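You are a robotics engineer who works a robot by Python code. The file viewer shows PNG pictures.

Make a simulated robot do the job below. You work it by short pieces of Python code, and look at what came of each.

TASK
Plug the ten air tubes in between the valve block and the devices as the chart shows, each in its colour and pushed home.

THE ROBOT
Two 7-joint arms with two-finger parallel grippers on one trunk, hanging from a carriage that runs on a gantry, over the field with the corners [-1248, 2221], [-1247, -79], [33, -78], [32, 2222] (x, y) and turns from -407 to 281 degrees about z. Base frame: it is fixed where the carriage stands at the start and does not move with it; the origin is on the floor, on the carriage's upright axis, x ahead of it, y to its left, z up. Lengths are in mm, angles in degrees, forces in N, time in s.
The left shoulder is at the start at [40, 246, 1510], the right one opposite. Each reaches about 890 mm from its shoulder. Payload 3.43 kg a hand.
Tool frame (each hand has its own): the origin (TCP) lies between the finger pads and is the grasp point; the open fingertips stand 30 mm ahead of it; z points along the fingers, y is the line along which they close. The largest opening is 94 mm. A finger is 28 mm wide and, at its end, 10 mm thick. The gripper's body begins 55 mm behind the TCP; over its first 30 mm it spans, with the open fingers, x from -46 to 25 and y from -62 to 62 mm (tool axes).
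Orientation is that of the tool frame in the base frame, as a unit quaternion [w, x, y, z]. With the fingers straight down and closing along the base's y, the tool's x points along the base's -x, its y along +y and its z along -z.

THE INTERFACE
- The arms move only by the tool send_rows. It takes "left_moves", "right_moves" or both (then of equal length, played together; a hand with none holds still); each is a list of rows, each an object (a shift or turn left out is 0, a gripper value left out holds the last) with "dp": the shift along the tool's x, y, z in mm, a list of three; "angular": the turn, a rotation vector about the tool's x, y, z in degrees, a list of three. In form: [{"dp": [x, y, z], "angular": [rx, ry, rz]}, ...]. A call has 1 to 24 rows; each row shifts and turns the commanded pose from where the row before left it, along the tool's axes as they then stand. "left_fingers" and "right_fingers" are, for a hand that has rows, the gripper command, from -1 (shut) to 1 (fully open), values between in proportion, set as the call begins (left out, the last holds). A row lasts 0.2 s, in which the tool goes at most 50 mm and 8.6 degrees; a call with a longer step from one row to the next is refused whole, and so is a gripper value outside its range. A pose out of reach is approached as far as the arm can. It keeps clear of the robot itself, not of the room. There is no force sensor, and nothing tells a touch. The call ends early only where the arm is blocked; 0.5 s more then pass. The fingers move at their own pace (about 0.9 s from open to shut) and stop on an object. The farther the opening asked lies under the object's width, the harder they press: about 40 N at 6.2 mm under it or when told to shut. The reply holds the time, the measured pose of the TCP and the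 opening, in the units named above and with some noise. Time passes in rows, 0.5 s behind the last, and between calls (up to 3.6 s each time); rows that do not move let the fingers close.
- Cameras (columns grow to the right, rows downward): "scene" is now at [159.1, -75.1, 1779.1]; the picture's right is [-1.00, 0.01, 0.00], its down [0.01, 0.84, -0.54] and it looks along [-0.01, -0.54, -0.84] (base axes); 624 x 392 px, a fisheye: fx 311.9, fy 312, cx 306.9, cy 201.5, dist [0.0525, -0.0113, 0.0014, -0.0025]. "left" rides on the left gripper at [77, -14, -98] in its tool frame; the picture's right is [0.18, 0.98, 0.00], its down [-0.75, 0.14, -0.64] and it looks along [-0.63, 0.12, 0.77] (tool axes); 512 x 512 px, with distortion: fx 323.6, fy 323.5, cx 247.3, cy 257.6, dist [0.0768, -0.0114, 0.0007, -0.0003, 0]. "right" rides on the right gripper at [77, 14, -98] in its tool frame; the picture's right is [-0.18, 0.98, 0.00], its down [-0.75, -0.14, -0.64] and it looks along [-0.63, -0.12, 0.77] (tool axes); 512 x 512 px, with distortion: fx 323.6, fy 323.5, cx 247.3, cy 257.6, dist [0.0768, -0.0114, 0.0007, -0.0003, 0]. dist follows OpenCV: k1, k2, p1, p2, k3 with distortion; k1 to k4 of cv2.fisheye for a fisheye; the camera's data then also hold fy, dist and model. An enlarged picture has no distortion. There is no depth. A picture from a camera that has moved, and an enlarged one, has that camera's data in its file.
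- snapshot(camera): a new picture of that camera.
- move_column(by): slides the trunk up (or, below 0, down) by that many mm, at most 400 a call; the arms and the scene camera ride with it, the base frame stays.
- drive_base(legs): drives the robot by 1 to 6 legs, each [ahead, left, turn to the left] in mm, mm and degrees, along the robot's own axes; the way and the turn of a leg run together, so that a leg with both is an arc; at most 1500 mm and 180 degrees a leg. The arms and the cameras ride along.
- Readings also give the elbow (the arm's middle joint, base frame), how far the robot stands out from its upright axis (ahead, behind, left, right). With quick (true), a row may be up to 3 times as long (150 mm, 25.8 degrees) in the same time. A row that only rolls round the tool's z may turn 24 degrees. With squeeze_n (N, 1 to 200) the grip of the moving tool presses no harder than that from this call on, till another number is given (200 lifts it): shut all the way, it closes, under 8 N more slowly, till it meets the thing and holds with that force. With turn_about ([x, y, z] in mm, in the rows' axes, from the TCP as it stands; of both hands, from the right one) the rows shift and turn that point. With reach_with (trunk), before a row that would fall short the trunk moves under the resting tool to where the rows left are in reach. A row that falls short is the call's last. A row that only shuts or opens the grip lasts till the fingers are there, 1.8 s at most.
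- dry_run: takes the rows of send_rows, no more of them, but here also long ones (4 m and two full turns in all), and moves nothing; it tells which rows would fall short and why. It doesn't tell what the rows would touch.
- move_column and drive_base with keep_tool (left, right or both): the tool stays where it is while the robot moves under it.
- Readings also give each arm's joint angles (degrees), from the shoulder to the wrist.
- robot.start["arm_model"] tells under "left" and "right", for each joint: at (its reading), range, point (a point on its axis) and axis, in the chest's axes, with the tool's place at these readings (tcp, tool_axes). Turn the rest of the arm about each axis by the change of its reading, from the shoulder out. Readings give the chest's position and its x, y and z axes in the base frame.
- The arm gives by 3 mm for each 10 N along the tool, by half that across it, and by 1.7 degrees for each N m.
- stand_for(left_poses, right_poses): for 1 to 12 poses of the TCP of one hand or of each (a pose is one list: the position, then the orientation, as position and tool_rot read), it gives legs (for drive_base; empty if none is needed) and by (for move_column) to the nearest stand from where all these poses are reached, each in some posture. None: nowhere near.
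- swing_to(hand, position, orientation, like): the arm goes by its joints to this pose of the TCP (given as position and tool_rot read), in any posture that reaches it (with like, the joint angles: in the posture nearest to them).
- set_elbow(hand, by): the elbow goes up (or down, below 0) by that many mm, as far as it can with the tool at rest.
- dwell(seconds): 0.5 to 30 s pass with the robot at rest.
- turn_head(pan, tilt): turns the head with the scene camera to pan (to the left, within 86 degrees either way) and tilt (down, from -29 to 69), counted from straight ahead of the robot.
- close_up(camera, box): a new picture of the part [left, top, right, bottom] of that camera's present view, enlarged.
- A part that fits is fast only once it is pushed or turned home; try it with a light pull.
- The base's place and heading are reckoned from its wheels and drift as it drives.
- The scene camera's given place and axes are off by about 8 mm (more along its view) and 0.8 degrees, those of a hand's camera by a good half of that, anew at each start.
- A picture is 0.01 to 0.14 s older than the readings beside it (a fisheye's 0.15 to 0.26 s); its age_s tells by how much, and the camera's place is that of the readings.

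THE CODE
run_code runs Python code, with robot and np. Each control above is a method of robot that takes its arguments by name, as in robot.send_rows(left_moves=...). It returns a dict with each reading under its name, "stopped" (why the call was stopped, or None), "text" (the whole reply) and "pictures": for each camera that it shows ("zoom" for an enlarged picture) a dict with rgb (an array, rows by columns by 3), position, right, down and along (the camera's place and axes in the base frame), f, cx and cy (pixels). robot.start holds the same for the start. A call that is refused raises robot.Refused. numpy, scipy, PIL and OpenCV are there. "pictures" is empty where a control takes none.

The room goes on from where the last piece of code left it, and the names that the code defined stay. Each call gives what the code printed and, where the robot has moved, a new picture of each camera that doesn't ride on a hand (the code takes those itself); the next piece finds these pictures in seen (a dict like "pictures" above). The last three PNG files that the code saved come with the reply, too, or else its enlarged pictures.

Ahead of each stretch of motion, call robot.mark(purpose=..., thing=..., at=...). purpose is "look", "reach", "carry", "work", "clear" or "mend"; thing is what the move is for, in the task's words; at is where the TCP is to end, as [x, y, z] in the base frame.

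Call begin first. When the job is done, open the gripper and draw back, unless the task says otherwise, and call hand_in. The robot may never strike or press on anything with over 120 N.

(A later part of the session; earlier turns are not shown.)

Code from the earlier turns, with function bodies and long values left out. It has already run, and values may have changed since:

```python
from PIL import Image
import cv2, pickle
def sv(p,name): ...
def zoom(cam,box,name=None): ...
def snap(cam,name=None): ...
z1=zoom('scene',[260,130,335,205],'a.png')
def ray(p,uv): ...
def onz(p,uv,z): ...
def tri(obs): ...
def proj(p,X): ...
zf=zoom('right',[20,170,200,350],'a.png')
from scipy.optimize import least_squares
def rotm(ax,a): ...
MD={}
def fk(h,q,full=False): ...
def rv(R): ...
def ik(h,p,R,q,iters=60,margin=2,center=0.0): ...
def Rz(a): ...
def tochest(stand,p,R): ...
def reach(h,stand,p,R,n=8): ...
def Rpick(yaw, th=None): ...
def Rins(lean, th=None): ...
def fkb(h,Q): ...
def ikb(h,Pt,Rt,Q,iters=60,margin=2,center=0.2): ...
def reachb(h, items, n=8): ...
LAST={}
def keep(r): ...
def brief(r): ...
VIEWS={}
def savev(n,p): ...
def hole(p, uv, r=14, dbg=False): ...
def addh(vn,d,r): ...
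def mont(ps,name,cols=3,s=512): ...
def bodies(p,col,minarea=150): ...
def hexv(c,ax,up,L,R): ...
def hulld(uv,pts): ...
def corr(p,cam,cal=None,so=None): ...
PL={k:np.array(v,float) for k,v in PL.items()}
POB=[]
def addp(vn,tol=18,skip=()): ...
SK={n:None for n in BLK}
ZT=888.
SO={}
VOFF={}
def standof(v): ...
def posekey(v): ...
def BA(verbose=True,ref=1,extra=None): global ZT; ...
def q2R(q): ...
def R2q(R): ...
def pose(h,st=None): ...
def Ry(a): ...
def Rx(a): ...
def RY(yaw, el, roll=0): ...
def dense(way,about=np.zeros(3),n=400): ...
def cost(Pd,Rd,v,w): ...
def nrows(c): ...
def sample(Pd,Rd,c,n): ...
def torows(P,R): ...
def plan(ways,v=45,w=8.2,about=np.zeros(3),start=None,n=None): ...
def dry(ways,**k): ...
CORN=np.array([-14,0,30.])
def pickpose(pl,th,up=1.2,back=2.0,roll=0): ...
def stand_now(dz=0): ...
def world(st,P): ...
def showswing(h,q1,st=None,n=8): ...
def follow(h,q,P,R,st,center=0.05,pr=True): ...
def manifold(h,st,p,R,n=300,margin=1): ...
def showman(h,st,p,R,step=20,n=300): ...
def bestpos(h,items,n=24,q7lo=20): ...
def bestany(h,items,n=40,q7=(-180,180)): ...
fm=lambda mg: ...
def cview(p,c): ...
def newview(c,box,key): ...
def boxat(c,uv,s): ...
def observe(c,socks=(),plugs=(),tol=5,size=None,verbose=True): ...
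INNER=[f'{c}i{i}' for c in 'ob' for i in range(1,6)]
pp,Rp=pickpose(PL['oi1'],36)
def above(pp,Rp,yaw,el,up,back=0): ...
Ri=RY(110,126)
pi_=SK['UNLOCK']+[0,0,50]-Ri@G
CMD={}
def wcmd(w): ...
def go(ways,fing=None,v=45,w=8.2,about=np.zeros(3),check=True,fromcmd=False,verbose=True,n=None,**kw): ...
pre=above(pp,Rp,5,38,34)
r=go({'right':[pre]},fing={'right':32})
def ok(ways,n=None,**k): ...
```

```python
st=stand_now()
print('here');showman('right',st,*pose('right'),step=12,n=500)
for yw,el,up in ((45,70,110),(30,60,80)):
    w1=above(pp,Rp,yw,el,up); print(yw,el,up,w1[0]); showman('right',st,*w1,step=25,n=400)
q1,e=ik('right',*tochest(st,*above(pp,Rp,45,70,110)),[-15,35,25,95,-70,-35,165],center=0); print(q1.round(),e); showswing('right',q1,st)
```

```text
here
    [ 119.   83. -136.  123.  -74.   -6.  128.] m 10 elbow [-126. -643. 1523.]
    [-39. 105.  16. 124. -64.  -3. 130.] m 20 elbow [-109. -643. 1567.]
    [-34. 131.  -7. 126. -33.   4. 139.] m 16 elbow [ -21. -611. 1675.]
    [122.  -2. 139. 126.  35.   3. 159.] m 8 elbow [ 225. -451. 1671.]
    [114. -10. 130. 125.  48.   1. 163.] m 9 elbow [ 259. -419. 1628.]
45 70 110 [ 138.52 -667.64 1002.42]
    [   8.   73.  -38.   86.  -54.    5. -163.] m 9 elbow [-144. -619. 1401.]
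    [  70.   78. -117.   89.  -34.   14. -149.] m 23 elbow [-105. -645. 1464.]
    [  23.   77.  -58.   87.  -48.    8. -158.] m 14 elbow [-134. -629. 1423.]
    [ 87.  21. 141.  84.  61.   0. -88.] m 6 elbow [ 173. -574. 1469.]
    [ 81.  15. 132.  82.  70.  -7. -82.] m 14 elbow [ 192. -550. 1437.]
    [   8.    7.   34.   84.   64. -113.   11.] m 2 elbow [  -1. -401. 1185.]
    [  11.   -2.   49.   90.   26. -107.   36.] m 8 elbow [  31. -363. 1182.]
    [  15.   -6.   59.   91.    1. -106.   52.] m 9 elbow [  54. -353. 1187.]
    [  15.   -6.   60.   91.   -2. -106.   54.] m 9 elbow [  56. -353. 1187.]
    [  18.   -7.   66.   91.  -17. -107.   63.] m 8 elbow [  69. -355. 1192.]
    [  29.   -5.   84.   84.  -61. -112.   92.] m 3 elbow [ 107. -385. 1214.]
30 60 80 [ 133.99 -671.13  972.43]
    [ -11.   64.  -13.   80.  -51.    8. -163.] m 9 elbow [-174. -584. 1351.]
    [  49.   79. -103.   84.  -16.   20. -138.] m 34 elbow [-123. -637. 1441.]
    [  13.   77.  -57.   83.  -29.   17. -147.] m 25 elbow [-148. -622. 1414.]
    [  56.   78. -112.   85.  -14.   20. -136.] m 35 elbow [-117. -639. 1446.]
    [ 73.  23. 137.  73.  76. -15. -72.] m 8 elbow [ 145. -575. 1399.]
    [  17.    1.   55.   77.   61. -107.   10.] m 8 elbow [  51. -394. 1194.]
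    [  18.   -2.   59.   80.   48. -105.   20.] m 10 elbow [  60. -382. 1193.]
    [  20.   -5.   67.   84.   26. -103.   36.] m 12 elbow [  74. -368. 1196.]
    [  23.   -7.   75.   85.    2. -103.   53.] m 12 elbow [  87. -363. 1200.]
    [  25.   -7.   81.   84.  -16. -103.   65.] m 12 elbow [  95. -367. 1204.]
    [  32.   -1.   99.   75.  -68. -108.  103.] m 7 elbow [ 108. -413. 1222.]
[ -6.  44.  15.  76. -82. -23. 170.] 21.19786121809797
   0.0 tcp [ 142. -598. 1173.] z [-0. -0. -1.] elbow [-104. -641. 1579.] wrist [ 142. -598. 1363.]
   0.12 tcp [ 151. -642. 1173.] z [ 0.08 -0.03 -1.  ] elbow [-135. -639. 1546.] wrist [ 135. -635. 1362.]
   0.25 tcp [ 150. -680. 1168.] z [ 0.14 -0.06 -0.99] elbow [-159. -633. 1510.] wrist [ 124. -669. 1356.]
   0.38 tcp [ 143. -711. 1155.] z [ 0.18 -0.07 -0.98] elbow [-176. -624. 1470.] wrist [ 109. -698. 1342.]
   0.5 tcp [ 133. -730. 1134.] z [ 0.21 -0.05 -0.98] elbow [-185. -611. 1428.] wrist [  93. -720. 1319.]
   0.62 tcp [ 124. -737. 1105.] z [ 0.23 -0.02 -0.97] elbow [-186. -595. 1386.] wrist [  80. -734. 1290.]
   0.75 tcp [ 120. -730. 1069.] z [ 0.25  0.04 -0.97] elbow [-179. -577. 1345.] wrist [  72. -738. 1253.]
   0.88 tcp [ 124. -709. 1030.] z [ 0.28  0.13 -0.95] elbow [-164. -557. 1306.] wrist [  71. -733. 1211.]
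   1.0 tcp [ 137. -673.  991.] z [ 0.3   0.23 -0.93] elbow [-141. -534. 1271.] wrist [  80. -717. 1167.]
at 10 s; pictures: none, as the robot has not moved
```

```python
for yw,el,up,bk in ((6,38,45,0),(4,36,50,-10),(10,40,60,-20)):
    w1=above(pp,Rp,yw,el,up,bk)
    mg,Q=bestpos('right',[(st,*w1)],n=40,q7lo=140); 
    Qm,Pm=manifold('right',st,*w1,n=600); sel=(Qm[:,6]>135)&(Qm[:,0]<40); m=MD['right']; mg=np.minimum(Qm-m['rng'][:,0],m['rng'][:,1]-Qm).min(1)*sel
    q1=Qm[mg.argmax()]; print(yw,el,up,bk,q1.round(),mg.max().round())
    if up==45: showswing('right',q1,st,12); qsw=q1; wsw=w1
```

```text
6 38 45 0 [ -8.  21.  48.  60. -76. -14. 163.] 8.0
   0.0 tcp [ 142. -598. 1173.] z [-0. -0. -1.] elbow [-104. -641. 1579.] wrist [ 142. -598. 1363.]
   0.08 tcp [ 166. -633. 1181.] z [ 0.12 -0.01 -0.99] elbow [-131. -640. 1550.] wrist [ 143. -631. 1370.]
   0.17 tcp [ 179. -670. 1189.] z [ 0.22 -0.03 -0.98] elbow [-154. -635. 1518.] wrist [ 138. -665. 1374.]
   0.25 tcp [ 183. -706. 1193.] z [ 0.31 -0.04 -0.95] elbow [-173. -626. 1484.] wrist [ 125. -698. 1374.]
   0.33 tcp [ 178. -739. 1192.] z [ 0.39 -0.06 -0.92] elbow [-188. -615. 1448.] wrist [ 105. -728. 1367.]
   0.42 tcp [ 166. -767. 1183.] z [ 0.45 -0.07 -0.89] elbow [-197. -600. 1412.] wrist [  81. -753. 1353.]
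   0.5 tcp [ 150. -787. 1166.] z [ 0.5  -0.08 -0.86] elbow [-201. -583. 1376.] wrist [  54. -772. 1330.]
   0.58 tcp [ 132. -798. 1140.] z [ 0.55 -0.07 -0.83] elbow [-200. -563. 1341.] wrist [  27. -784. 1298.]
   0.67 tcp [ 116. -797. 1106.] z [ 0.6  -0.06 -0.8 ] elbow [-194. -540. 1308.] wrist [   3. -786. 1258.]
   0.75 tcp [ 105. -785. 1065.] z [ 0.64 -0.04 -0.77] elbow [-183. -516. 1276.] wrist [ -17. -778. 1211.]
   0.83 tcp [ 101. -760. 1021.] z [ 0.69 -0.   -0.73] elbow [-168. -489. 1248.] wrist [ -30. -759. 1159.]
   0.92 tcp [ 106. -722.  976.] z [ 0.74  0.04 -0.68] elbow [-148. -461. 1223.] wrist [ -34. -728. 1104.]
   1.0 tcp [ 122. -671.  934.] z [ 0.78  0.08 -0.62] elbow [-126. -432. 1203.] wrist [ -27. -687. 1051.]
4 36 50 -10 [ -9.  20.  48.  61. -75. -12. 164.] 8.0
10 40 60 -20 [ -7.  22.  46.  63. -78. -18. 166.] 6.0
at 10 s; pictures: none, as the robot has not moved
```

```python
p,R=pose('right')
robot.mark(purpose='reach',thing='orange tube for 4B - CHANGER UNLOCK, inner plug',at=[float(a) for a in pp])
r=go({'right':[(p+[0,-5,-45],R)]},fing={'right':32},v=20)
wsw=(wsw[0]+[0,6,0],wsw[1])
def swing(h,w,like):
    r=keep(robot.swing_to(hand=h,position=[float(a) for a in w[0]],orientation=R2q(w[1]),like=[float(a) for a in like])); CMD[h]=w
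    p,R=pose(h); print(r['stopped'],f"t={LAST['t']} err",(p-w[0]).round(1),np.degrees(rv(R@w[1].T)).round(2),'w',LAST[h+'_width'],'q',np.round(LAST[h+'_joint angles']).tolist(),'elbow',LAST[h+'_elbow']); return r
r=swing('right',wsw,qsw)
pr=snap('right','a.png')
```

```text
right 4 rows t=11.6 err [-0.7  0.5 -0.3] [-0.    0.   -0.25] w 32.5 q [-48, 110, 14, 120, -52, -5, 130] elbow [-78, -646, 1569]
None t=15.5 err [-1.2  0.1  0.7] [-0.08 -0.31 -0.05] w 32.5 q [-10.0, 21.0, 45.0, 62.0, -74.0, -11.0, 165.0] elbow [-135.9, -429.0, 1202.8]
at 16 s; pictures: scene, a.png
```

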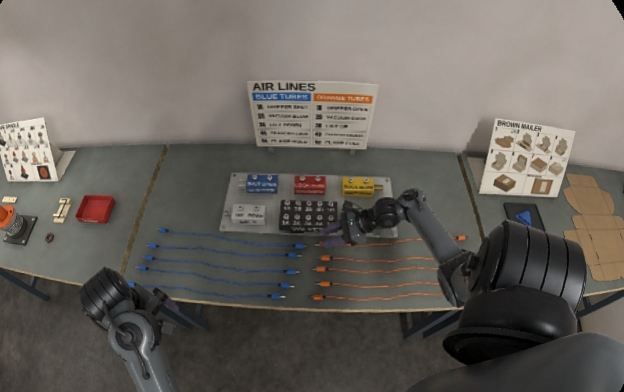

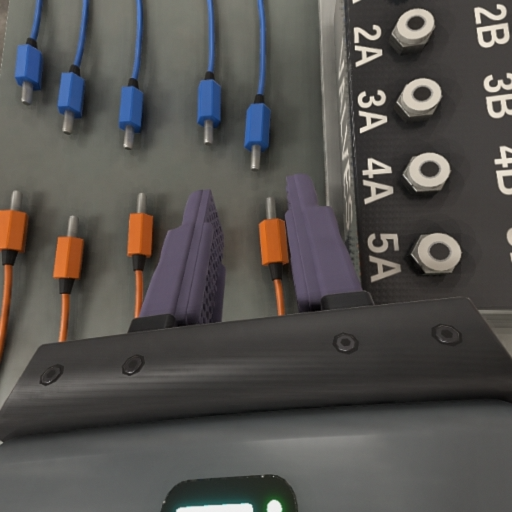

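```python
f,vs=observe('R',SK,INNER,tol=8)
observe('S',SK,(),tol=5)
x,sd,blocks=BA(ref=2)
print(PL['oi1'],sd[blocks[('p','oi1')]])
zs=zoom('scene',[310,180,400,270],'a.png')
zh=zoom('right',[160,160,330,330],'b.png')
def overlay(p,c,segs,name,col=(0,255,0),pts=()):
    q=cview(p,c); im=p['rgb'].copy()
    for s in segs:
        uv=proj(q,np.array(s,float))
        cv2.polylines(im,[np.round(uv*16).astype(np.int32)],False,col,1,cv2.LINE_AA,4)
    for X in pts:
        uv=proj(q,np.array(X,float))[0]; cv2.circle(im,tuple(np.round(uv*16).astype(int).tolist()),32,(255,0,255),-1,cv2.LINE_AA,4)
    if name: Image.fromarray(im).save(name)
    return im
def fingersegs(h):
    p,R=pose(h); w=LAST[h+'_width']/2; S=[]
    for s in(-1,1):
        for y in (w,w+10): S.append([p+R@[x,s*y,z] for x,z in((14,0),(14,30),(-14,30),(-14,0))])
    return S
overlay(zh,'R',fingersegs('right'),'b.png'); overlay(zs,'S',fingersegs('right'),'a.png');
```

```text
Rv6 [('2A', [6.0, 3.5]), ('3A', [5.5, 3.6]), ('4A', [5.0, 3.6]), ('5A', [4.5, 3.6]), ('oi1', [5.4, 4.2]), ('oi3', [5.6, 4.9]), ('oi4', [5.2, 5.9]), ('bi1', [6.4, 4.2]), ('bi2', [6.8, 4.6]), ('bi3', [6.8, 5.2]), ('bi4', [6.9, 6.1]), ('bi5', [7.3, 6.5])]
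Sv7 [('1A', [0.9, -0.2]), ('2A', [1.0, -0.2]), ('1B', [1.0, -0.3]), ('2B', [1.0, -0.3]), ('3A', [0.9, -0.3]), ('3B', [1.0, -0.3]), ('DOWN', [1.0, -0.2]), ('4A', [0.9, -0.3]), ('4B', [1.0, -0.3]), ('LOCK', [1.1, -0.3]), ('OPEN', [1.1, -0.3]), ('UNLOCK', [1.0, -0.3]), ('SHUT', [1.1, -0.3]), ('5A', [0.8, -0.3]), ('5B', [1.0, -0.3]), ('SUCK', [0.9, -0.4]), ('BLOW', [0.9, -0.4]), ('UP', [1.0, -0.2])]
it 10 {'Rv6_45': 0.99}
S [-2.75  3.17  4.95  0.01 -0.12 -0.21] [1.16 1.5  1.88 0.08 0.09 0.09]
L [ 4.2  -4.83 -4.76 -0.61  0.15 -0.24] [0.9  1.09 1.72 0.08 0.09 0.1 ]
R [-2.53  2.19 -4.97 -0.06 -0.09 -0.41] [0.53 0.62 1.83 0.05 0.05 0.09]
stands {0: array([-0.82, -0.1 , -0.07]), 1: array([-0.44,  0.88, -0.02])}
table,L,R [859.93  25.97   7.97] [1.84 0.06 0.02]
z {'C': (np.float64(918.17), np.float64(1.94)), 'G': (np.float64(918.36), np.float64(1.88)), 'K': (np.float64(918.4), np.float64(1.92)), 'L': (np.float64(918.42), np.float64(1.86)), 'U': (np.float64(917.46), np.float64(2.33)), 'V': (np.float64(918.47), np.float64(1.8))}
[ 141.2  -668.29    3.77] [0.94 0.36 0.32]
at 16 s; pictures: b.png, a.png
```

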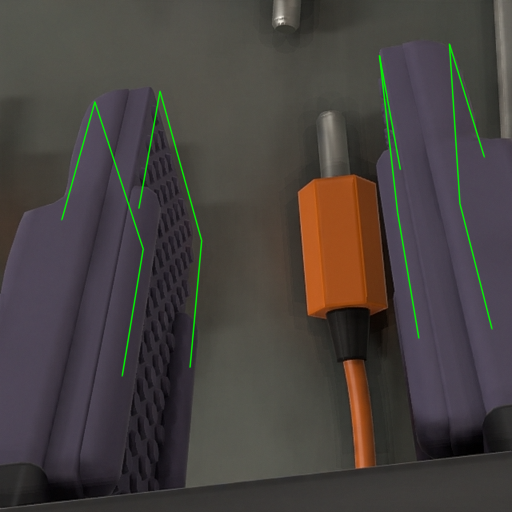

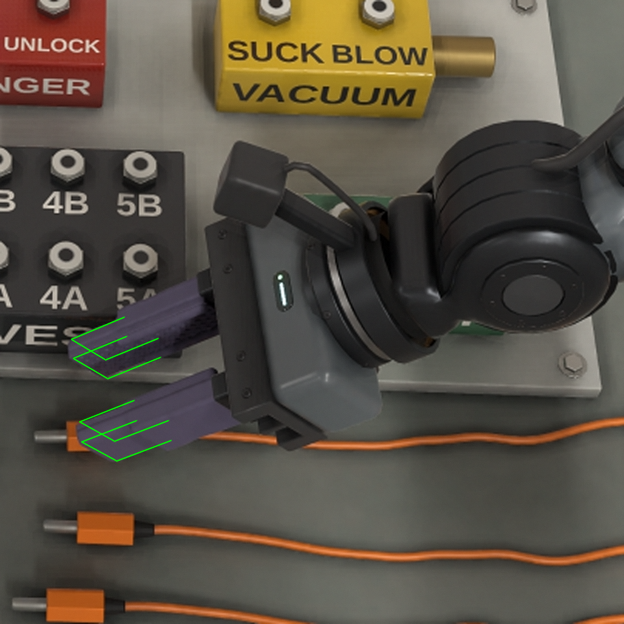

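```python
zq=zoom('right',[170,175,255,260]); zq2=zoom('right',[255,160,340,245])
def crop(p,c,s,k): 
    x,y=int(c[0]-s/2),int(c[1]-s/2); im=p['rgb'][y:y+s,x:x+s].astype(float); im=np.clip((im-30)*2.2,0,255).astype(np.uint8)
    return cv2.resize(im,None,fx=k,fy=k,interpolation=cv2.INTER_CUBIC)
mont([crop(zf,(340,110),128,4),crop(zf,(390,220),128,4),crop(zq,(200,120),128,4),crop(zq,(290,385),128,4)],'a.png',cols=2)
sv(zq,'b.png')
```

```text
at 16 s; pictures: a.png, b.png
```

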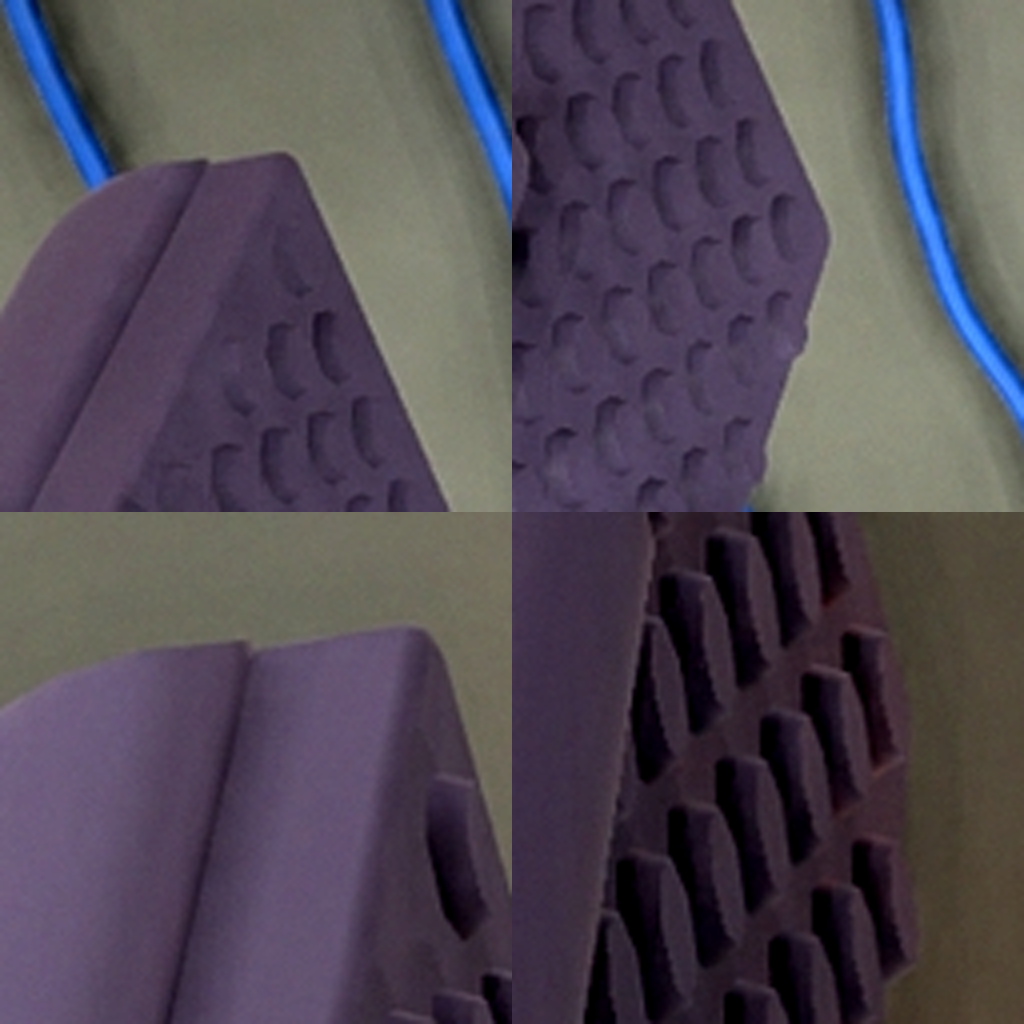

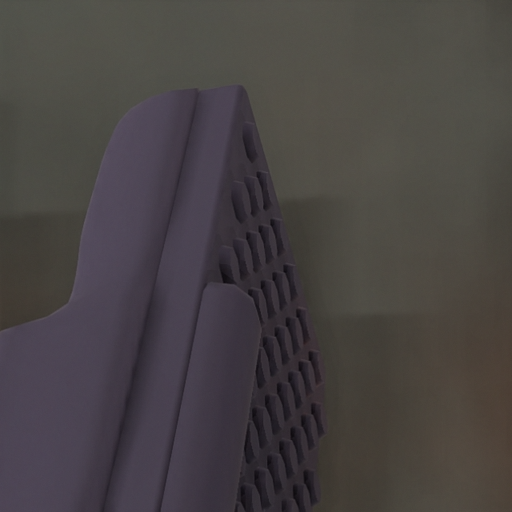

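```python
NOM={'R':(np.array([77,14,-98.]),),'L':(np.array([77,-14,-98.]),)}
def toolcam(p,h,st):
    pt,Rt=pose(h,st); M=np.stack([p['right'],p['down'],p['along']],1)
    return Rt.T@(np.array(p['position'])-pt),Rt.T@M
for vn in ('R0_z3','R1a'): print(*toolcam(VIEWS[vn],'right',VIEWS[vn]['state'] or robot.start))
print(*toolcam(zq,'right',LAST)); print(*toolcam(VIEWS['L1a'],'left',VIEWS['L1a']['state']))
def camtool(c):
    s=1 if c=='R' else -1
    M=np.array([[-0.1838*s,0.983,0],[-0.7538,-0.1409*s,-0.6418],[-0.6309,-0.118*s,0.7668]]).T
    return np.array([77,14.*s,-98]),M
def tview(p,c,shift=0):
    o,M=camtool(c); q=dict(p); q.update(position=o+[0,shift,0],right=M[:,0],down=M[:,1],along=M[:,2]); return corr(q,c)
for a,b in (((348.5,84.3),(242.2,85.5)),((327.7,86),(198,88.5))):
    print(tri([(tview(zf,'R',30.75),a),(tview(zq,'R'),b)]))
```

```text
[-56.97 528.08 -97.1 ] [[ 0.87 -0.37 -0.31]
 [ 0.49  0.67  0.56]
 [ 0.   -0.64  0.77]]
[ 75.63  15.05 -97.9 ] [[-0.18 -0.75 -0.63]
 [ 0.98 -0.14 -0.12]
 [ 0.   -0.64  0.77]]
[ 78.26  14.5  -94.76] [[-0.18 -0.75 -0.63]
 [ 0.98 -0.14 -0.12]
 [ 0.   -0.64  0.77]]
[ 76.46 -15.05 -98.8 ] [[ 0.18 -0.75 -0.63]
 [ 0.98  0.14  0.12]
 [-0.   -0.64  0.77]]
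(array([ 12.6 , -18.1 ,  28.95]), [0.001923893427743687, 0.0019238934277494982])
(array([ 13.16, -21.31,  28.46]), [0.017742497398653957, 0.017742497398644412])
at 16 s; pictures: none, as the robot has not moved
```

```python
r=robot.snapshot(camera='right'); print(r['text']); print([k for k in r])
A=[]
for i in range(8):
    p=robot.snapshot(camera='right')['pictures']['right']; A.append(np.r_[p['position'],1000*p['along'],1000*p['right'],p['age_s']])
print(np.array(A)); print(pose('right')[0]+pose('right')[1]@[77,14,-98], LAST['right_position'],LAST['right_tool_rot'])
print(zq['position'],zh['position'],pr['position'])
p,R=fk('right',LAST['right_joint angles']); print(world(stand_now(),p))
```

```text
taken
['stopped', 'text', 'taken', 'pictures']
[[  94.8  -682.2  1054.5   206.4   139.7  -968.4    -9.3  -989.4  -144.7     0.13]
 [  94.8  -682.2  1054.5   206.4   139.7  -968.4    -9.3  -989.4  -144.7     0.13]
 [  94.8  -682.2  1054.5   206.4   139.7  -968.4    -9.3  -989.4  -144.7     0.13]
 [  94.8  -682.2  1054.5   206.4   139.7  -968.4    -9.3  -989.4  -144.7     0.13]
 [  94.8  -682.2  1054.5   206.4   139.7  -968.4    -9.3  -989.4  -144.7     0.13]
 [  94.8  -682.2  1054.5   206.4   139.7  -968.4    -9.3  -989.4  -144.7     0.13]
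 [  94.8  -682.2  1054.5   206.4   139.7  -968.4    -9.3  -989.4  -144.7     0.13]
 [  94.8  -682.2  1054.5   206.4   139.7  -968.4    -9.3  -989.4  -144.7     0.13]]
[  91.43 -682.05 1055.48] [120.3, -665.2, 934.6] [-0.022, 0.896, 0.047, 0.44]
[  94.8 -682.2 1054.5] [  94.8 -682.2 1054.5] [  94.8 -682.2 1054.5]
[[ 121.48 -665.44  934.43]]
at 16 s; pictures: none, as the robot has not moved
```

```python
for k in ('Sv4','Sv7'):
    v=[n for n in VIEWS if n.startswith(k)][0]; print(k,VIEWS[v]['position'],1000*VIEWS[v]['along'],1000*VIEWS[v]['right'])
for i in range(3):
    r=keep(robot.dwell(seconds=0.5)); p=snap('right'); s=snap('scene'); o,M=toolcam(p,'right',LAST)
    print(LAST['t'],LAST['right_position'],LAST['right_tool_rot'],LAST['right_joint angles'],LAST['chest position'],'| cam',p['position'],o,np.degrees(rv(M@camtool('R')[1].T)),'| scene',s['position'],1000*s['along'])
```

```text
Sv4 [ 176.5 -221.1 1781.1] [  20.1 -558.7 -829.1] [-999.4  -36.     0. ]
Sv7 [ 176.5 -221.1 1781.5] [  20.  -558.8 -829.1] [-999.4  -35.8    0. ]
16.1 [120.5, -665.4, 934.8] [-0.022, 0.897, 0.048, 0.439] [-10.5, 21.3, 45.2, 61.8, -74.2, -11.1, 164.7] [29.7, -74.9, 1511.3] | cam [  94.9 -682.3 1054.7] [ 77.93  14.43 -95.06] [0.02 0.08 0.03] | scene [ 176.5 -221.1 1781.4] [  20.  -558.7 -829.1]
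16.6 [120.4, -665.4, 934.8] [-0.022, 0.897, 0.048, 0.439] [-10.5, 21.3, 45.2, 61.8, -74.2, -11.1, 164.7] [29.7, -74.9, 1511.3] | cam [  94.9 -682.3 1054.7] [ 77.99  14.44 -94.98] [0.02 0.08 0.02] | scene [ 176.5 -221.1 1781.4] [  20.  -558.7 -829.1]
17.1 [120.4, -665.4, 934.8] [-0.022, 0.897, 0.048, 0.439] [-10.5, 21.3, 45.2, 61.8, -74.2, -11.1, 164.7] [29.7, -74.9, 1511.3] | cam [  94.9 -682.3 1054.7] [ 77.99  14.44 -94.98] [0.02 0.08 0.03] | scene [ 176.5 -221.1 1781.4] [  20.  -558.7 -829.1]
at 17 s; pictures: scene
```

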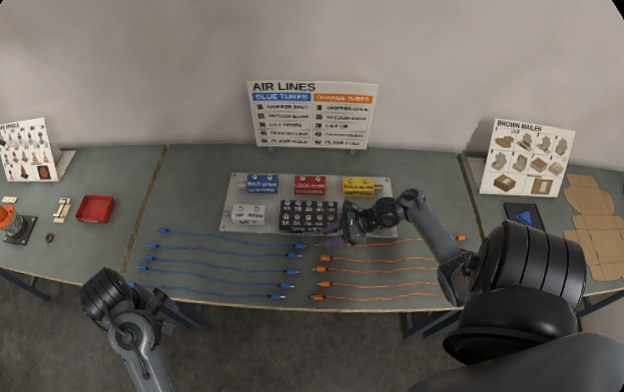

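```python
print({k:v.round(2).tolist() for k,v in VOFF.items()})
print('pitch',np.linalg.norm(SK['1A']-SK['5A'])/4,np.linalg.norm(SK['1B']-SK['5B'])/4,'rows',np.linalg.norm(SK['3A']-SK['3B']),[round(np.linalg.norm(SK[a]-SK[b]),2) for a,b in(('LOCK','UNLOCK'),('SHUT','OPEN'),('SUCK','BLOW'),('UP','DOWN'),('HOLD','FREE'))])
def ctool(p,c):
    # tool pose as carried by the camera's reported pose
    o,M=camtool(c); U,_,Vt=np.linalg.svd(np.stack([p['right'],p['down'],p['along']],1)@M.T); R=U@Vt
    return np.array(p['position'])-R@o,R
def fitplug(p,pts,x0,z=None):
    def res(x):
        ax=Rz(x[2])[:,0]; return hulld(proj(p,hexv(np.r_[x[:2],x[3] if z is None else z],ax,np.array([0,0,1.]),26,8)),pts)
    s=least_squares(res,np.r_[x0,ZT+6.93],loss='soft_l1',f_scale=0.7,diff_step=None,x_scale=1); return s.x,np.sqrt(np.mean(s.fun**2))
zz=zoom('right',[225,190,320,285],'a.png'); q=cview(zz,'R')
print(ctool(zz,'R')[0],LAST['right_position'])
for b in bodies(zz,'o'): print(b['area'],b['sol'],fitplug(q,b['pts'],PL['oi1']),fitplug(q,b['pts'],PL['oi1'],ZT+6.93))
for vn,n,pts in POB:
    if vn.startswith('Rv6'): print(n,fitplug(cview(VIEWS[vn],'R'),pts,PL[n]))
# plug dimensions
X=lambda uv:onz(q,uv,ZT+6.93)
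```

```text
{'L1': [0.02, -0.09, -0.07, -0.01, -0.01, -0.01], 'R0': [-0.07, -0.03, 0.0, 0.01, -0.02, -0.01], 'R1': [-0.04, -0.12, 0.15, 0.04, -0.01, -0.04], 'S0': [-0.08, 0.12, -0.14, -0.03, -0.05, -0.01], 'S1': [-0.15, -0.15, 0.29, 0.04, 0.05, 0.04], 'Lv5': [0.02, 0.04, 0.04, -0.02, 0.01, -0.0], 'Rv3': [0.06, 0.12, 0.02, -0.05, 0.02, 0.02], 'Sv4': [0.11, 0.06, -0.11, -0.0, -0.03, -0.05], 'Rv6': [0.02, 0.06, -0.2, 0.0, 0.0, 0.01], 'Sv7': [0.09, 0.0, -0.03, -0.01, 0.02, 0.01]}
pitch 36.03044101361412 36.01897214872096 rows 54.057325780165556 [np.float64(54.03), np.float64(54.03), np.float64(54.12), np.float64(53.99), np.float64(54.06)]
[ 123.57 -665.44  933.78] [120.4, -665.4, 934.8]
32362.5 0.9559325788764377 (array([ 141.76, -667.77,    3.73,  864.8 ]), np.float64(0.6333668861706535)) (array([ 141.15, -667.99,    3.68,  866.86]), np.float64(1.215600295301386))
oi1 (array([ 142.34, -668.  ,    3.76,  863.4 ]), np.float64(0.8003483819757157))
oi3 (array([ 149.61, -581.24,    0.77,  865.69]), np.float64(0.8688224455253715))
oi4 (array([ 138.05, -528.09,   -0.  ,  858.73]), np.float64(1.6889852253183189))
bi1 (array([ 219.8 , -658.87,  176.25,  865.97]), np.float64(0.560554716188567))
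bi2 (array([ 240.31, -625.87,  179.97,  866.54]), np.float64(0.44141772702120113))
bi3 (array([ 240.79, -570.05,  178.67,  867.01]), np.float64(0.7576277663828349))
bi4 (array([ 258.42, -521.95,  177.7 ,  864.24]), np.float64(0.6738233640902475))
bi5 (array([ 284.59, -486.17,  180.8 ,  864.34]), np.float64(0.501215970302873))
at 17 s; pictures: a.png
```

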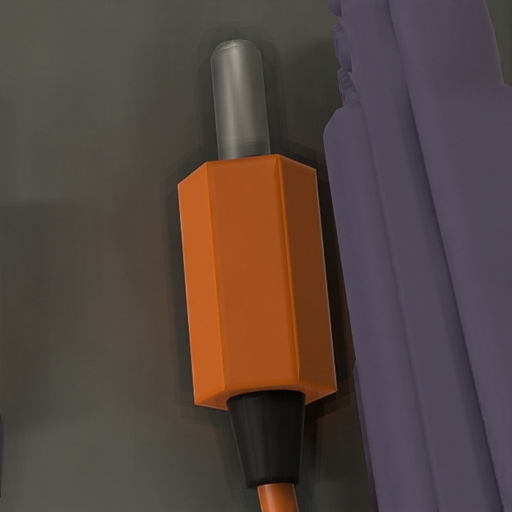

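```python
CP={}; PIC={}
def refresh(h):
    PIC[h]=snap(h); CP[h]=ctool(PIC[h],h[0].upper()); return CP[h]
def mv(h,way,fing=None,v=45,w=8.2,about=np.zeros(3),check=True,n=None,hold=0,**kw):
    st0=refresh(h); rows,PRs=plan({h:way},v=v,w=w,about=about,start={h:st0},n=n); rr=rows[h+'_moves']+[dict(dp=[0,0,0])]*hold; N=len(rr)
    if check:
        d=robot.dry_run(**({h+'_moves':rr} if N<=24 else plan({h:way},v=v,w=w,about=about,start={h:st0},n=24)[0]))
        if 'every row is in reach' not in d['text'] and 'reach_with' not in kw: print('NOT SENT:',d['text']); return None
    parts=int(np.ceil(N/24)); cuts=np.linspace(0,N,parts+1).round().astype(int)
    for i in range(parts):
        a={h+'_moves':rr[cuts[i]:cuts[i+1]]}
        if i==0 and fing is not None: a[h+'_fingers']=wcmd(fing)
        r=keep(robot.send_rows(**a,**kw))
        if r['stopped'] or 'short' in r['text']: print('STOPPED',r['stopped'],r['text']); break
    p,R=refresh(h); pt,Rt=way[-1]
    print(f"{h} {N} rows t={LAST['t']} err",(p-pt).round(1),np.degrees(rv(R@Rt.T)).round(2),'cam-read',(p-LAST[h+'_position']).round(1),'w',LAST[h+'_width'],'q',np.round(LAST[h+'_joint angles']).astype(int).tolist())
    return r
def mark(purpose,thing,at): robot.mark(purpose=purpose,thing=thing,at=[round(float(a),1) for a in at])
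pp,Rp=pickpose(PL['oi1'],36,up=1.5)
r=mv('right',[(pp+[0,0,18],Rp),(pp,Rp)],v=12,w=3)
print(r['text'])
zz=zoom('right',[185,165,315,295],'a.png'); zs=zoom('scene',[300,205,375,280],'b.png')
q=cview(zz,'R')
for b in bodies(zz,'o'): print(b['area'],b['sol'],fitplug(q,b['pts'],PL['oi1']),fitplug(q,b['pts'],PL['oi1'],ZT+6.93))
```

```text
right 5 rows t=18.5 err [-1.4 -0.8 -1.2] [ 0.17  0.38 -0.08] cam-read [-0.2 -0.7 -1.1] w 32.5 q [-6, 24, 42, 46, -70, -6, 156]
t: 18.5
left_position: [498.4, -321.3, 1157.5]
left_tool_rot: [0.0, 0.224, 0.975, 0.001]
left_width: 94.1
left_joint angles: [31.6, -12.0, -31.7, 78.1, 19.1, -112.1, 15.2]
left_elbow: [307.8, -33.0, 1245.9]
right_position: [122.0, -669.6, 890.3]
right_tool_rot: [-0.016, 0.892, 0.028, 0.451]
right_width: 32.5
right_joint angles: [-6.2, 23.6, 42.0, 46.2, -69.6, -5.7, 155.6]
right_elbow: [-119.1, -449.1, 1207.2]
right joints allow a turn about the tool's z of: [220.0, -360.0]
trunk travel left (down, up): [-663.0, 118.0]
robot x, y, heading: [27.9, -75.2, -25.9]
stands out: [578.0, 94.0, 314.0, 655.0]
chest position: [29.7, -75.0, 1511.3]
chest axes: [[0.8998, -0.4362, 0.0], [0.4362, 0.8998, -0.0001], [0.0, 0.0001, 1.0]]
head pan, tilt: [-62.1, 56.0]
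27228.75 0.9395379731548256 (array([ 140.52, -668.88,    3.6 ,  864.06]), np.float64(0.675212169894263)) (array([ 139.29, -669.16,    2.86,  866.86]), np.float64(1.8343531547590348))
at 18 s; pictures: scene, a.png, b.png
```

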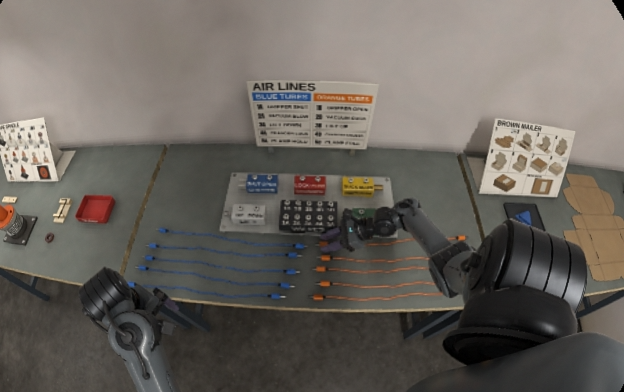

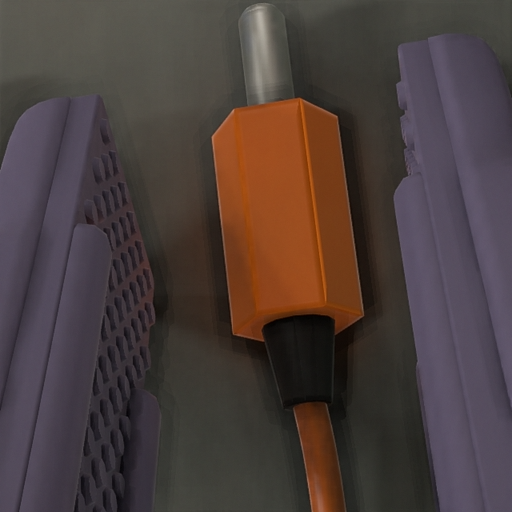

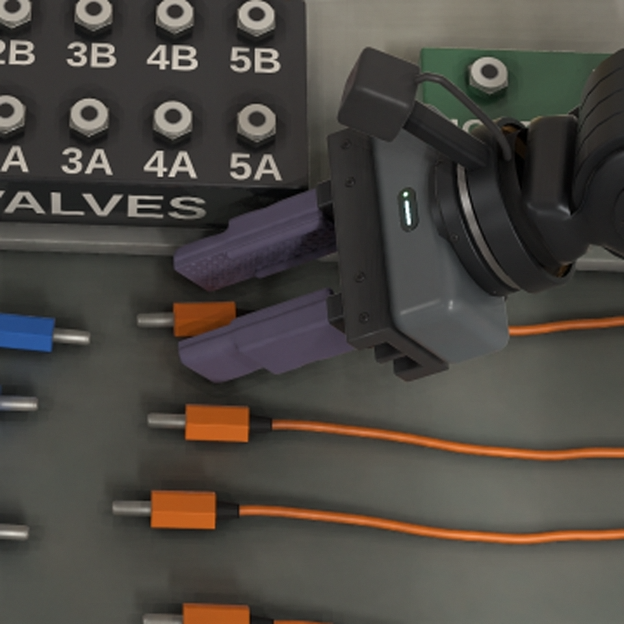

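```python
f,vs=observe('R',SK,INNER,tol=8); sv(f,'a.png')
x,sd,blocks=BA(ref=2)
print({k:v.round(2).tolist() for k,v in VOFF.items() if k[0]=='R'})
p,R=refresh('right'); print('corner',p+R@CORN,'plug',PL['oi1'],'ZT',ZT)
for a,b in (((348.5,84.3),(242.2,85.5)),):
    print(tri([(tview(zf,'R',30.75),a),(tview(zq,'R'),b)]))
```

```text
Rv8 [('4A', [-2.2, -0.2]), ('5A', [-1.8, -0.2]), ('oi1', [-0.8, -0.9]), ('oi3', [-0.7, -1.0]), ('bi1', [-1.0, -1.1]), ('bi2', [-0.9, -1.2]), ('bi3', [-1.0, -1.2])]
it 8 {'Rv6_45': 0.97}
S [-2.85  3.89  5.18  0.03 -0.13 -0.23] [1.07 1.53 1.76 0.08 0.07 0.08]
L [ 4.63 -5.45 -3.8  -0.62  0.15 -0.27] [0.84 1.01 1.66 0.08 0.09 0.09]
R [-2.55  1.63 -4.03 -0.06 -0.08 -0.43] [0.49 0.56 1.73 0.04 0.05 0.08]
stands {0: array([-0.86, -0.02, -0.06]), 1: array([-0.66,  0.81, -0.02])}
table,L,R [858.37  25.98   7.97] [1.69 0.05 0.02]
z {'C': (np.float64(916.7), np.float64(1.82)), 'G': (np.float64(916.86), np.float64(1.75)), 'K': (np.float64(916.9), np.float64(1.79)), 'L': (np.float64(916.9), np.float64(1.72)), 'U': (np.float64(916.04), np.float64(2.23)), 'V': (np.float64(916.95), np.float64(1.67))}
{'R0': [-0.07, -0.03, 0.01, 0.01, -0.02, -0.01], 'R1': [-0.06, -0.12, 0.14, 0.04, -0.02, -0.04], 'Rv3': [0.08, 0.12, -0.03, -0.05, 0.0, 0.02], 'Rv6': [0.51, 0.74, 0.05, -0.03, 0.0, 0.01], 'Rv8': [-0.47, -0.7, -0.19, 0.03, 0.02, -0.0]}
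corner [ 137.58 -669.16  860.18] plug [ 141.36 -668.62    3.69] ZT 858.371700700835
(array([ 12.42, -18.14,  30.04]), [0.003485860881705902, 0.003485860881690672])
at 18 s; pictures: a.png
```

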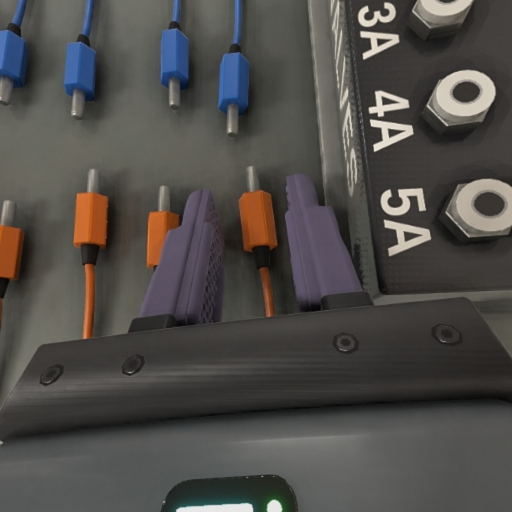

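```python
p,R=refresh('right')
r=mv('right',[(p+[1.3,0.3,-1.2],R)],check=False)
zb=zoom('right',[205,155,305,255+10])
def grip(h,w=0,**kw):
    r=keep(robot.send_rows(**{h+'_moves':[dict(dp=[0,0,0])],h+'_fingers':wcmd(w)},**kw)); p0=CP[h][0]; p,R=refresh(h)
    print('grip t',LAST['t'],'w',LAST[h+'_width'],'moved',(p-p0).round(1),r['stopped']); return r
r=grip('right')
za=zoom('right',[205,155,305,255+10]); zs=zoom('scene',[300,205,365,270])
mont([zb,za,zs],'a.png')
```

```text
right 1 rows t=18.9 err [-0.4  0.8  0.9] [-0.01  0.03 -0.04] cam-read [ 0.4  0.2 -0.5] w 32.5 q [-6, 24, 42, 46, -70, -6, 155]
grip t 19.7 w 14.4 moved [ 0.1 -0.  -0.1] None
at 20 s; pictures: scene, a.png
```

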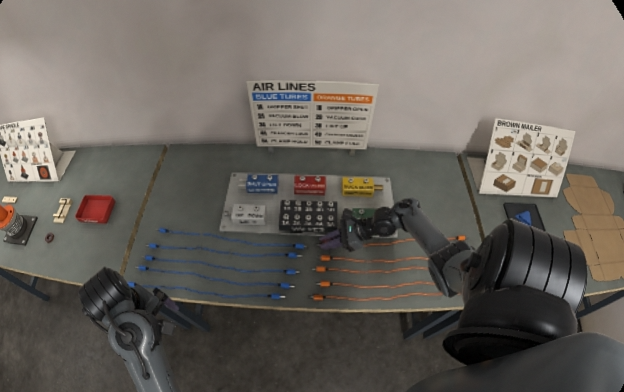

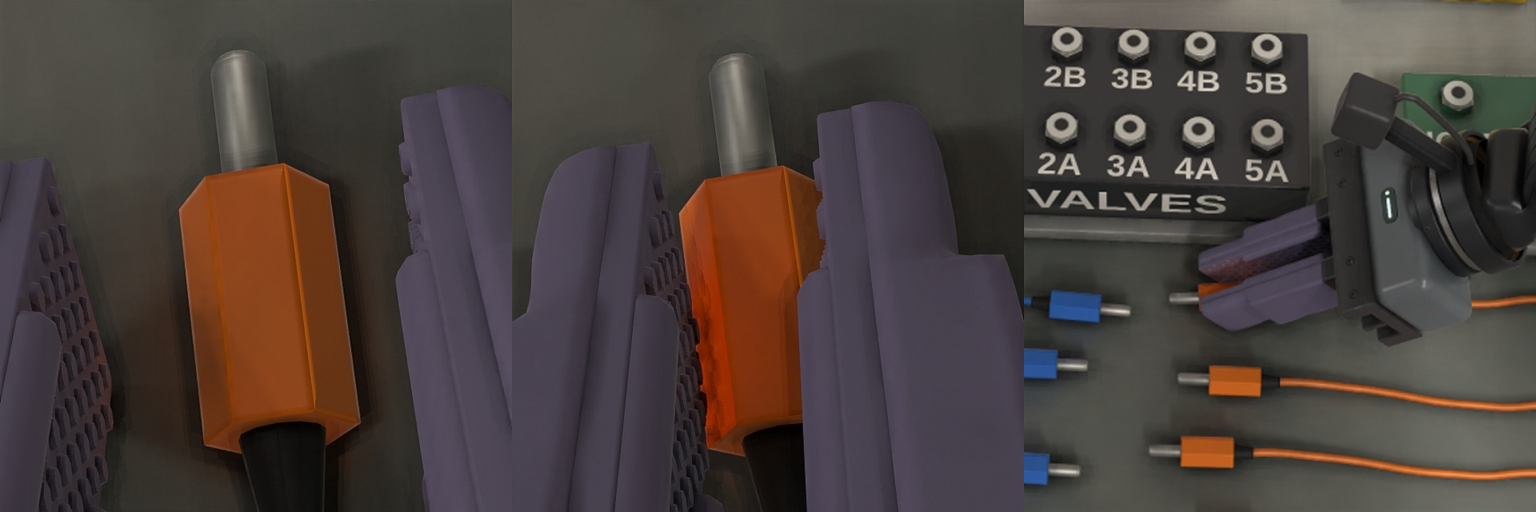

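```python
q=cview(zb,'R'); b=bodies(zb,'o')[0]
xf,e=fitplug(q,b['pts'],PL['oi1']); print(xf,e); xg,e=fitplug(q,b['pts'],PL['oi1'],ZT+6.93); print(xg,e)
pt,Rt=ctool(zb,'R')
for xx in (xf,np.r_[xg[:3],ZT+6.93]):
    c=np.r_[xx[:2],xx[3]]; ax=Rz(xx[2])[:,0]; print('tool',Rt.T@(c-pt),Rt.T@ax,'corner z',(pt+Rt@CORN)[2])
def circ(c,ax,r,n=24):
    a=np.cross(ax,[0.3,0.5,0.8]); a/=np.linalg.norm(a); b=np.cross(ax,a); t=np.linspace(0,2*np.pi,n+1)
    return c+r*(np.cos(t)[:,None]*a+np.sin(t)[:,None]*b)
c=np.r_[xf[:2],xf[3]]; ax=Rz(xf[2])[:,0]; hv=hexv(c,ax,np.array([0,0,1.]),26,8)
segs=[np.vstack([hv[:6],hv[:1]]),np.vstack([hv[6:],hv[6:7]]),circ(c+ax*29,ax,2.4),circ(c+ax*28,ax,3),circ(c+ax*13,ax,3)]
im=overlay(zb,'R',segs,None); im2=overlay(za,'R',segs,None)
mont([im,im2],'a.png',cols=2,s=768)
```

```text
[ 141.58 -667.81    3.85  863.98] 0.6354289993860845
[ 141.01 -668.03    3.87  865.3 ] 1.2206577273564592
tool [-8.84 -0.04 30.02] [ 0.59 -0.    0.8 ] corner z 859.8435934948815
tool [-8.13  0.13 28.77] [ 0.59 -0.    0.8 ] corner z 859.8435934948815
at 20 s; pictures: a.png
```

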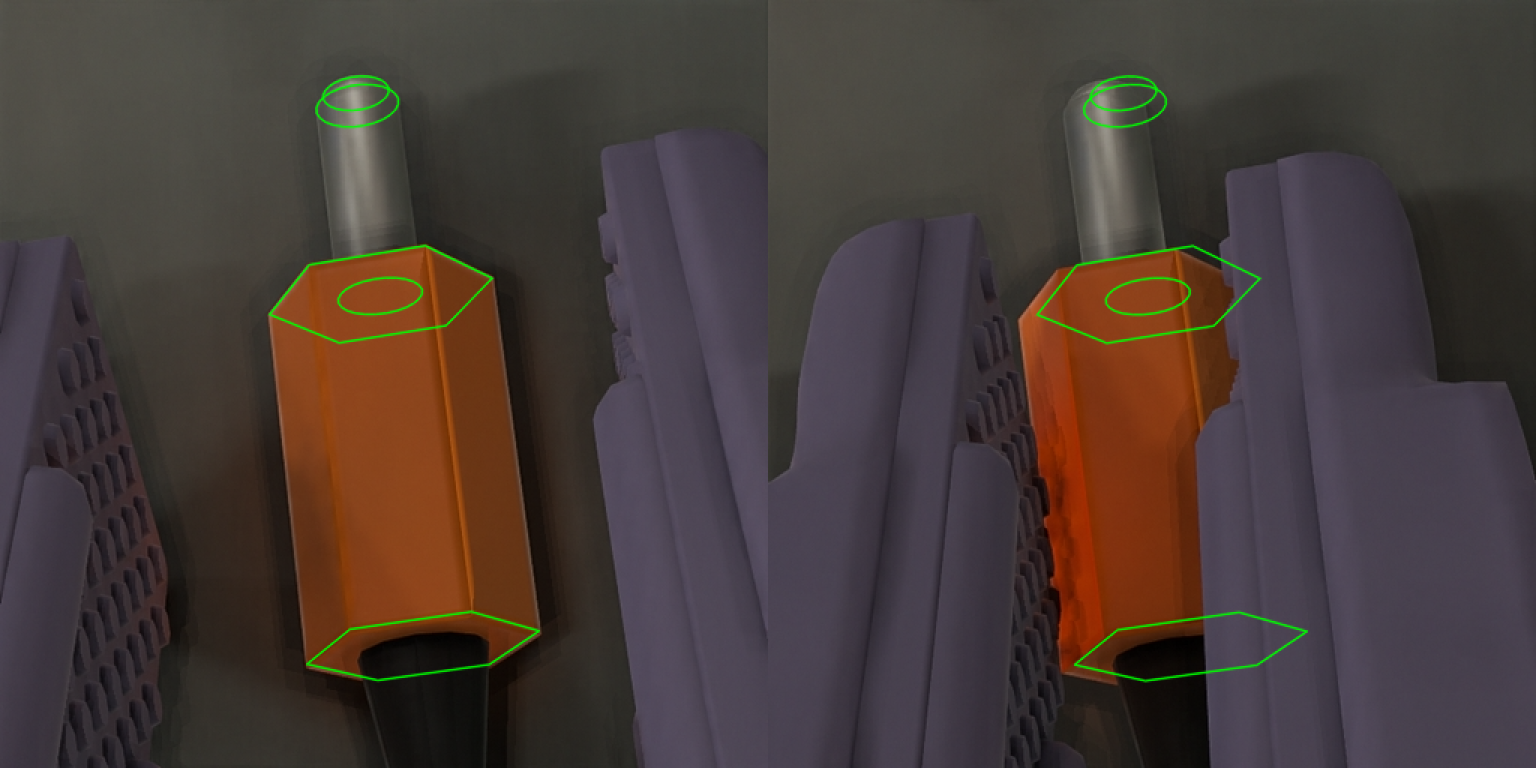

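```python
HOLD={'right':dict(c=np.array([-8.5,-1.0,29.4]),ax=np.array([0.59,0,0.807]))}
def tipof(h): H=HOLD[h]; return H['c']+29*H['ax']
def thof(h): a=HOLD[h]['ax']; return np.degrees(np.arctan2(a[0],a[2]))
def attip(h,X,yaw,pitch=90):
    R=RY(yaw,thof(h)+pitch); return np.array(X,float)-R@tipof(h),R
p,R=refresh('right'); tip0=p+R@tipof('right'); S=SK['UNLOCK']
way=[attip('right',tip0+[0,3,45],7,8),attip('right',[150,-720,985],45,45),attip('right',S+[-3,25,55],98,86),attip('right',S+[0,0,22],105)]
mark('carry','orange tube plug to CHANGER UNLOCK',attip('right',S-[0,0,16],105)[0])
r=mv('right',way,about=tipof('right'),v=35,w=7)
sv(PIC['right'],'a.png'); zs=zoom('scene',[270,130,480,300],'b.png')
```

```text
right 22 rows t=26.9 err [ 2.3 -1.1  0.1] [ 0.   -0.38 -0.09] cam-read [ 0.8 -0.5 -0.8] w 14.4 q [0, 44, 1, 69, -20, -44, 74]
at 27 s; pictures: scene, a.png, b.png
```

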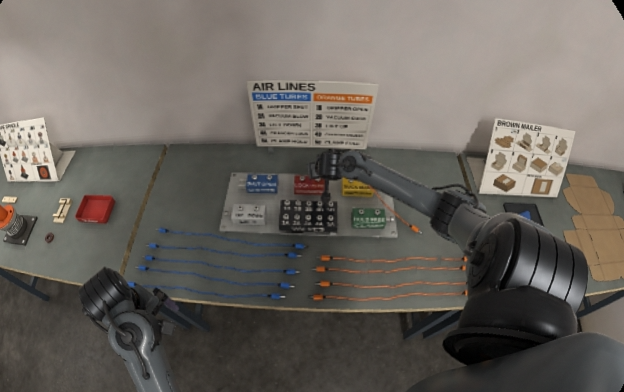

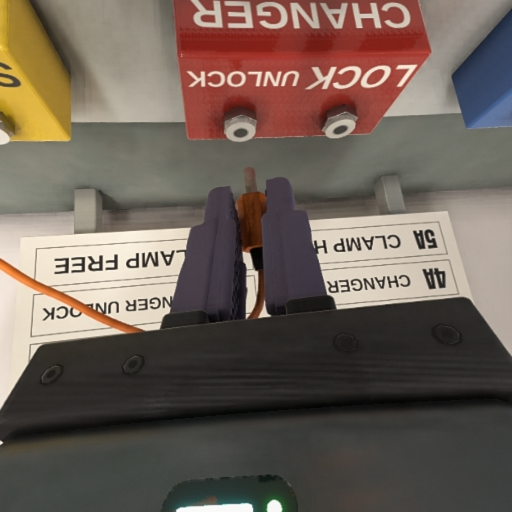

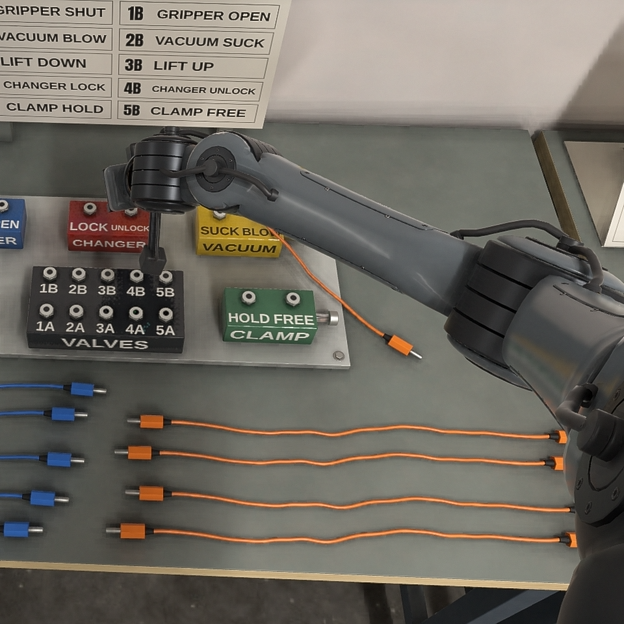

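```python
PL['oo1_old']=PL['oo1'].copy()
f,vs=observe('R',SK,(),tol=6,size=85)
x,sd,blocks=BA(ref=2)
print({k:v.round(2).tolist() for k,v in VOFF.items() if k[0]=='R'})
for a,b in (((348.5,84.3),(242.2,85.5)),): print(tri([(tview(zf,'R',30.75),a),(tview(zq,'R'),b)]))
zc2=zoom('right',[203,110,293,200]); zc3=zoom('right',[205,155,305,265])
def plugsegs(h,p):
    pt,Rt=ctool(p,h[0].upper()); H=HOLD[h]; c=pt+Rt@H['c']; ax=Rt@H['ax']; up=np.cross(ax,Rt[:,1]); hv=hexv(c,ax,up,26,8)
    return [np.vstack([hv[:6],hv[:1]]),np.vstack([hv[6:],hv[6:7]]),circ(c+ax*29,ax,2.4),circ(c+ax*28,ax,3),circ(c+ax*13,ax,3)]
up_=np.array([0,0,1.])
im=overlay(zc2,'R',plugsegs('right',zc2)+[circ(SK['UNLOCK'],up_,3.6),circ(SK['UNLOCK'],up_,7.5)],None); im2=overlay(zc3,'R',plugsegs('right',zc3),None)
mont([zc2,zc3,im,im2],'a.png',cols=2,s=640)
```

```text
Rv9 [('LOCK', [1.5, -3.4]), ('UNLOCK', [0.8, -3.3])]
it 7 {'Rv6_45': 0.97}
S [-2.19  2.97  3.59  0.02 -0.13 -0.23] [0.94 1.43 1.05 0.09 0.07 0.08]
L [ 4.45 -5.07 -5.74 -0.64  0.17 -0.27] [0.81 0.76 0.67 0.08 0.08 0.08]
R [-3.04  1.94 -5.91 -0.07 -0.07 -0.44] [0.35 0.34 0.54 0.04 0.04 0.06]
stands {0: array([-0.89,  0.2 , -0.03]), 1: array([-0.93,  0.3 , -0.01])}
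table,L,R [860.2   25.98   7.97] [0.64 0.05 0.02]
z {'C': (np.float64(918.75), np.float64(0.62)), 'G': (np.float64(918.89), np.float64(0.69)), 'K': (np.float64(918.76), np.float64(0.74)), 'L': (np.float64(918.87), np.float64(0.64)), 'U': (np.float64(918.29), np.float64(1.36)), 'V': (np.float64(918.81), np.float64(0.59))}
{'R0': [-0.02, -0.03, 0.02, 0.0, -0.0, -0.0], 'R1': [-0.07, -0.06, 0.18, 0.02, -0.02, -0.03], 'Rv3': [0.16, 0.24, -0.0, -0.07, 0.02, 0.02], 'Rv6': [0.54, 0.73, 0.05, -0.01, -0.0, 0.01], 'Rv8': [-0.44, -0.76, -0.21, 0.04, 0.02, -0.0], 'Rv9': [-0.2, -0.09, -0.06, 0.01, -0.02, -0.01]}
(array([ 13.42, -18.43,  28.39]), [0.00865345256545239, 0.008653452565439153])
at 27 s; pictures: a.png
```

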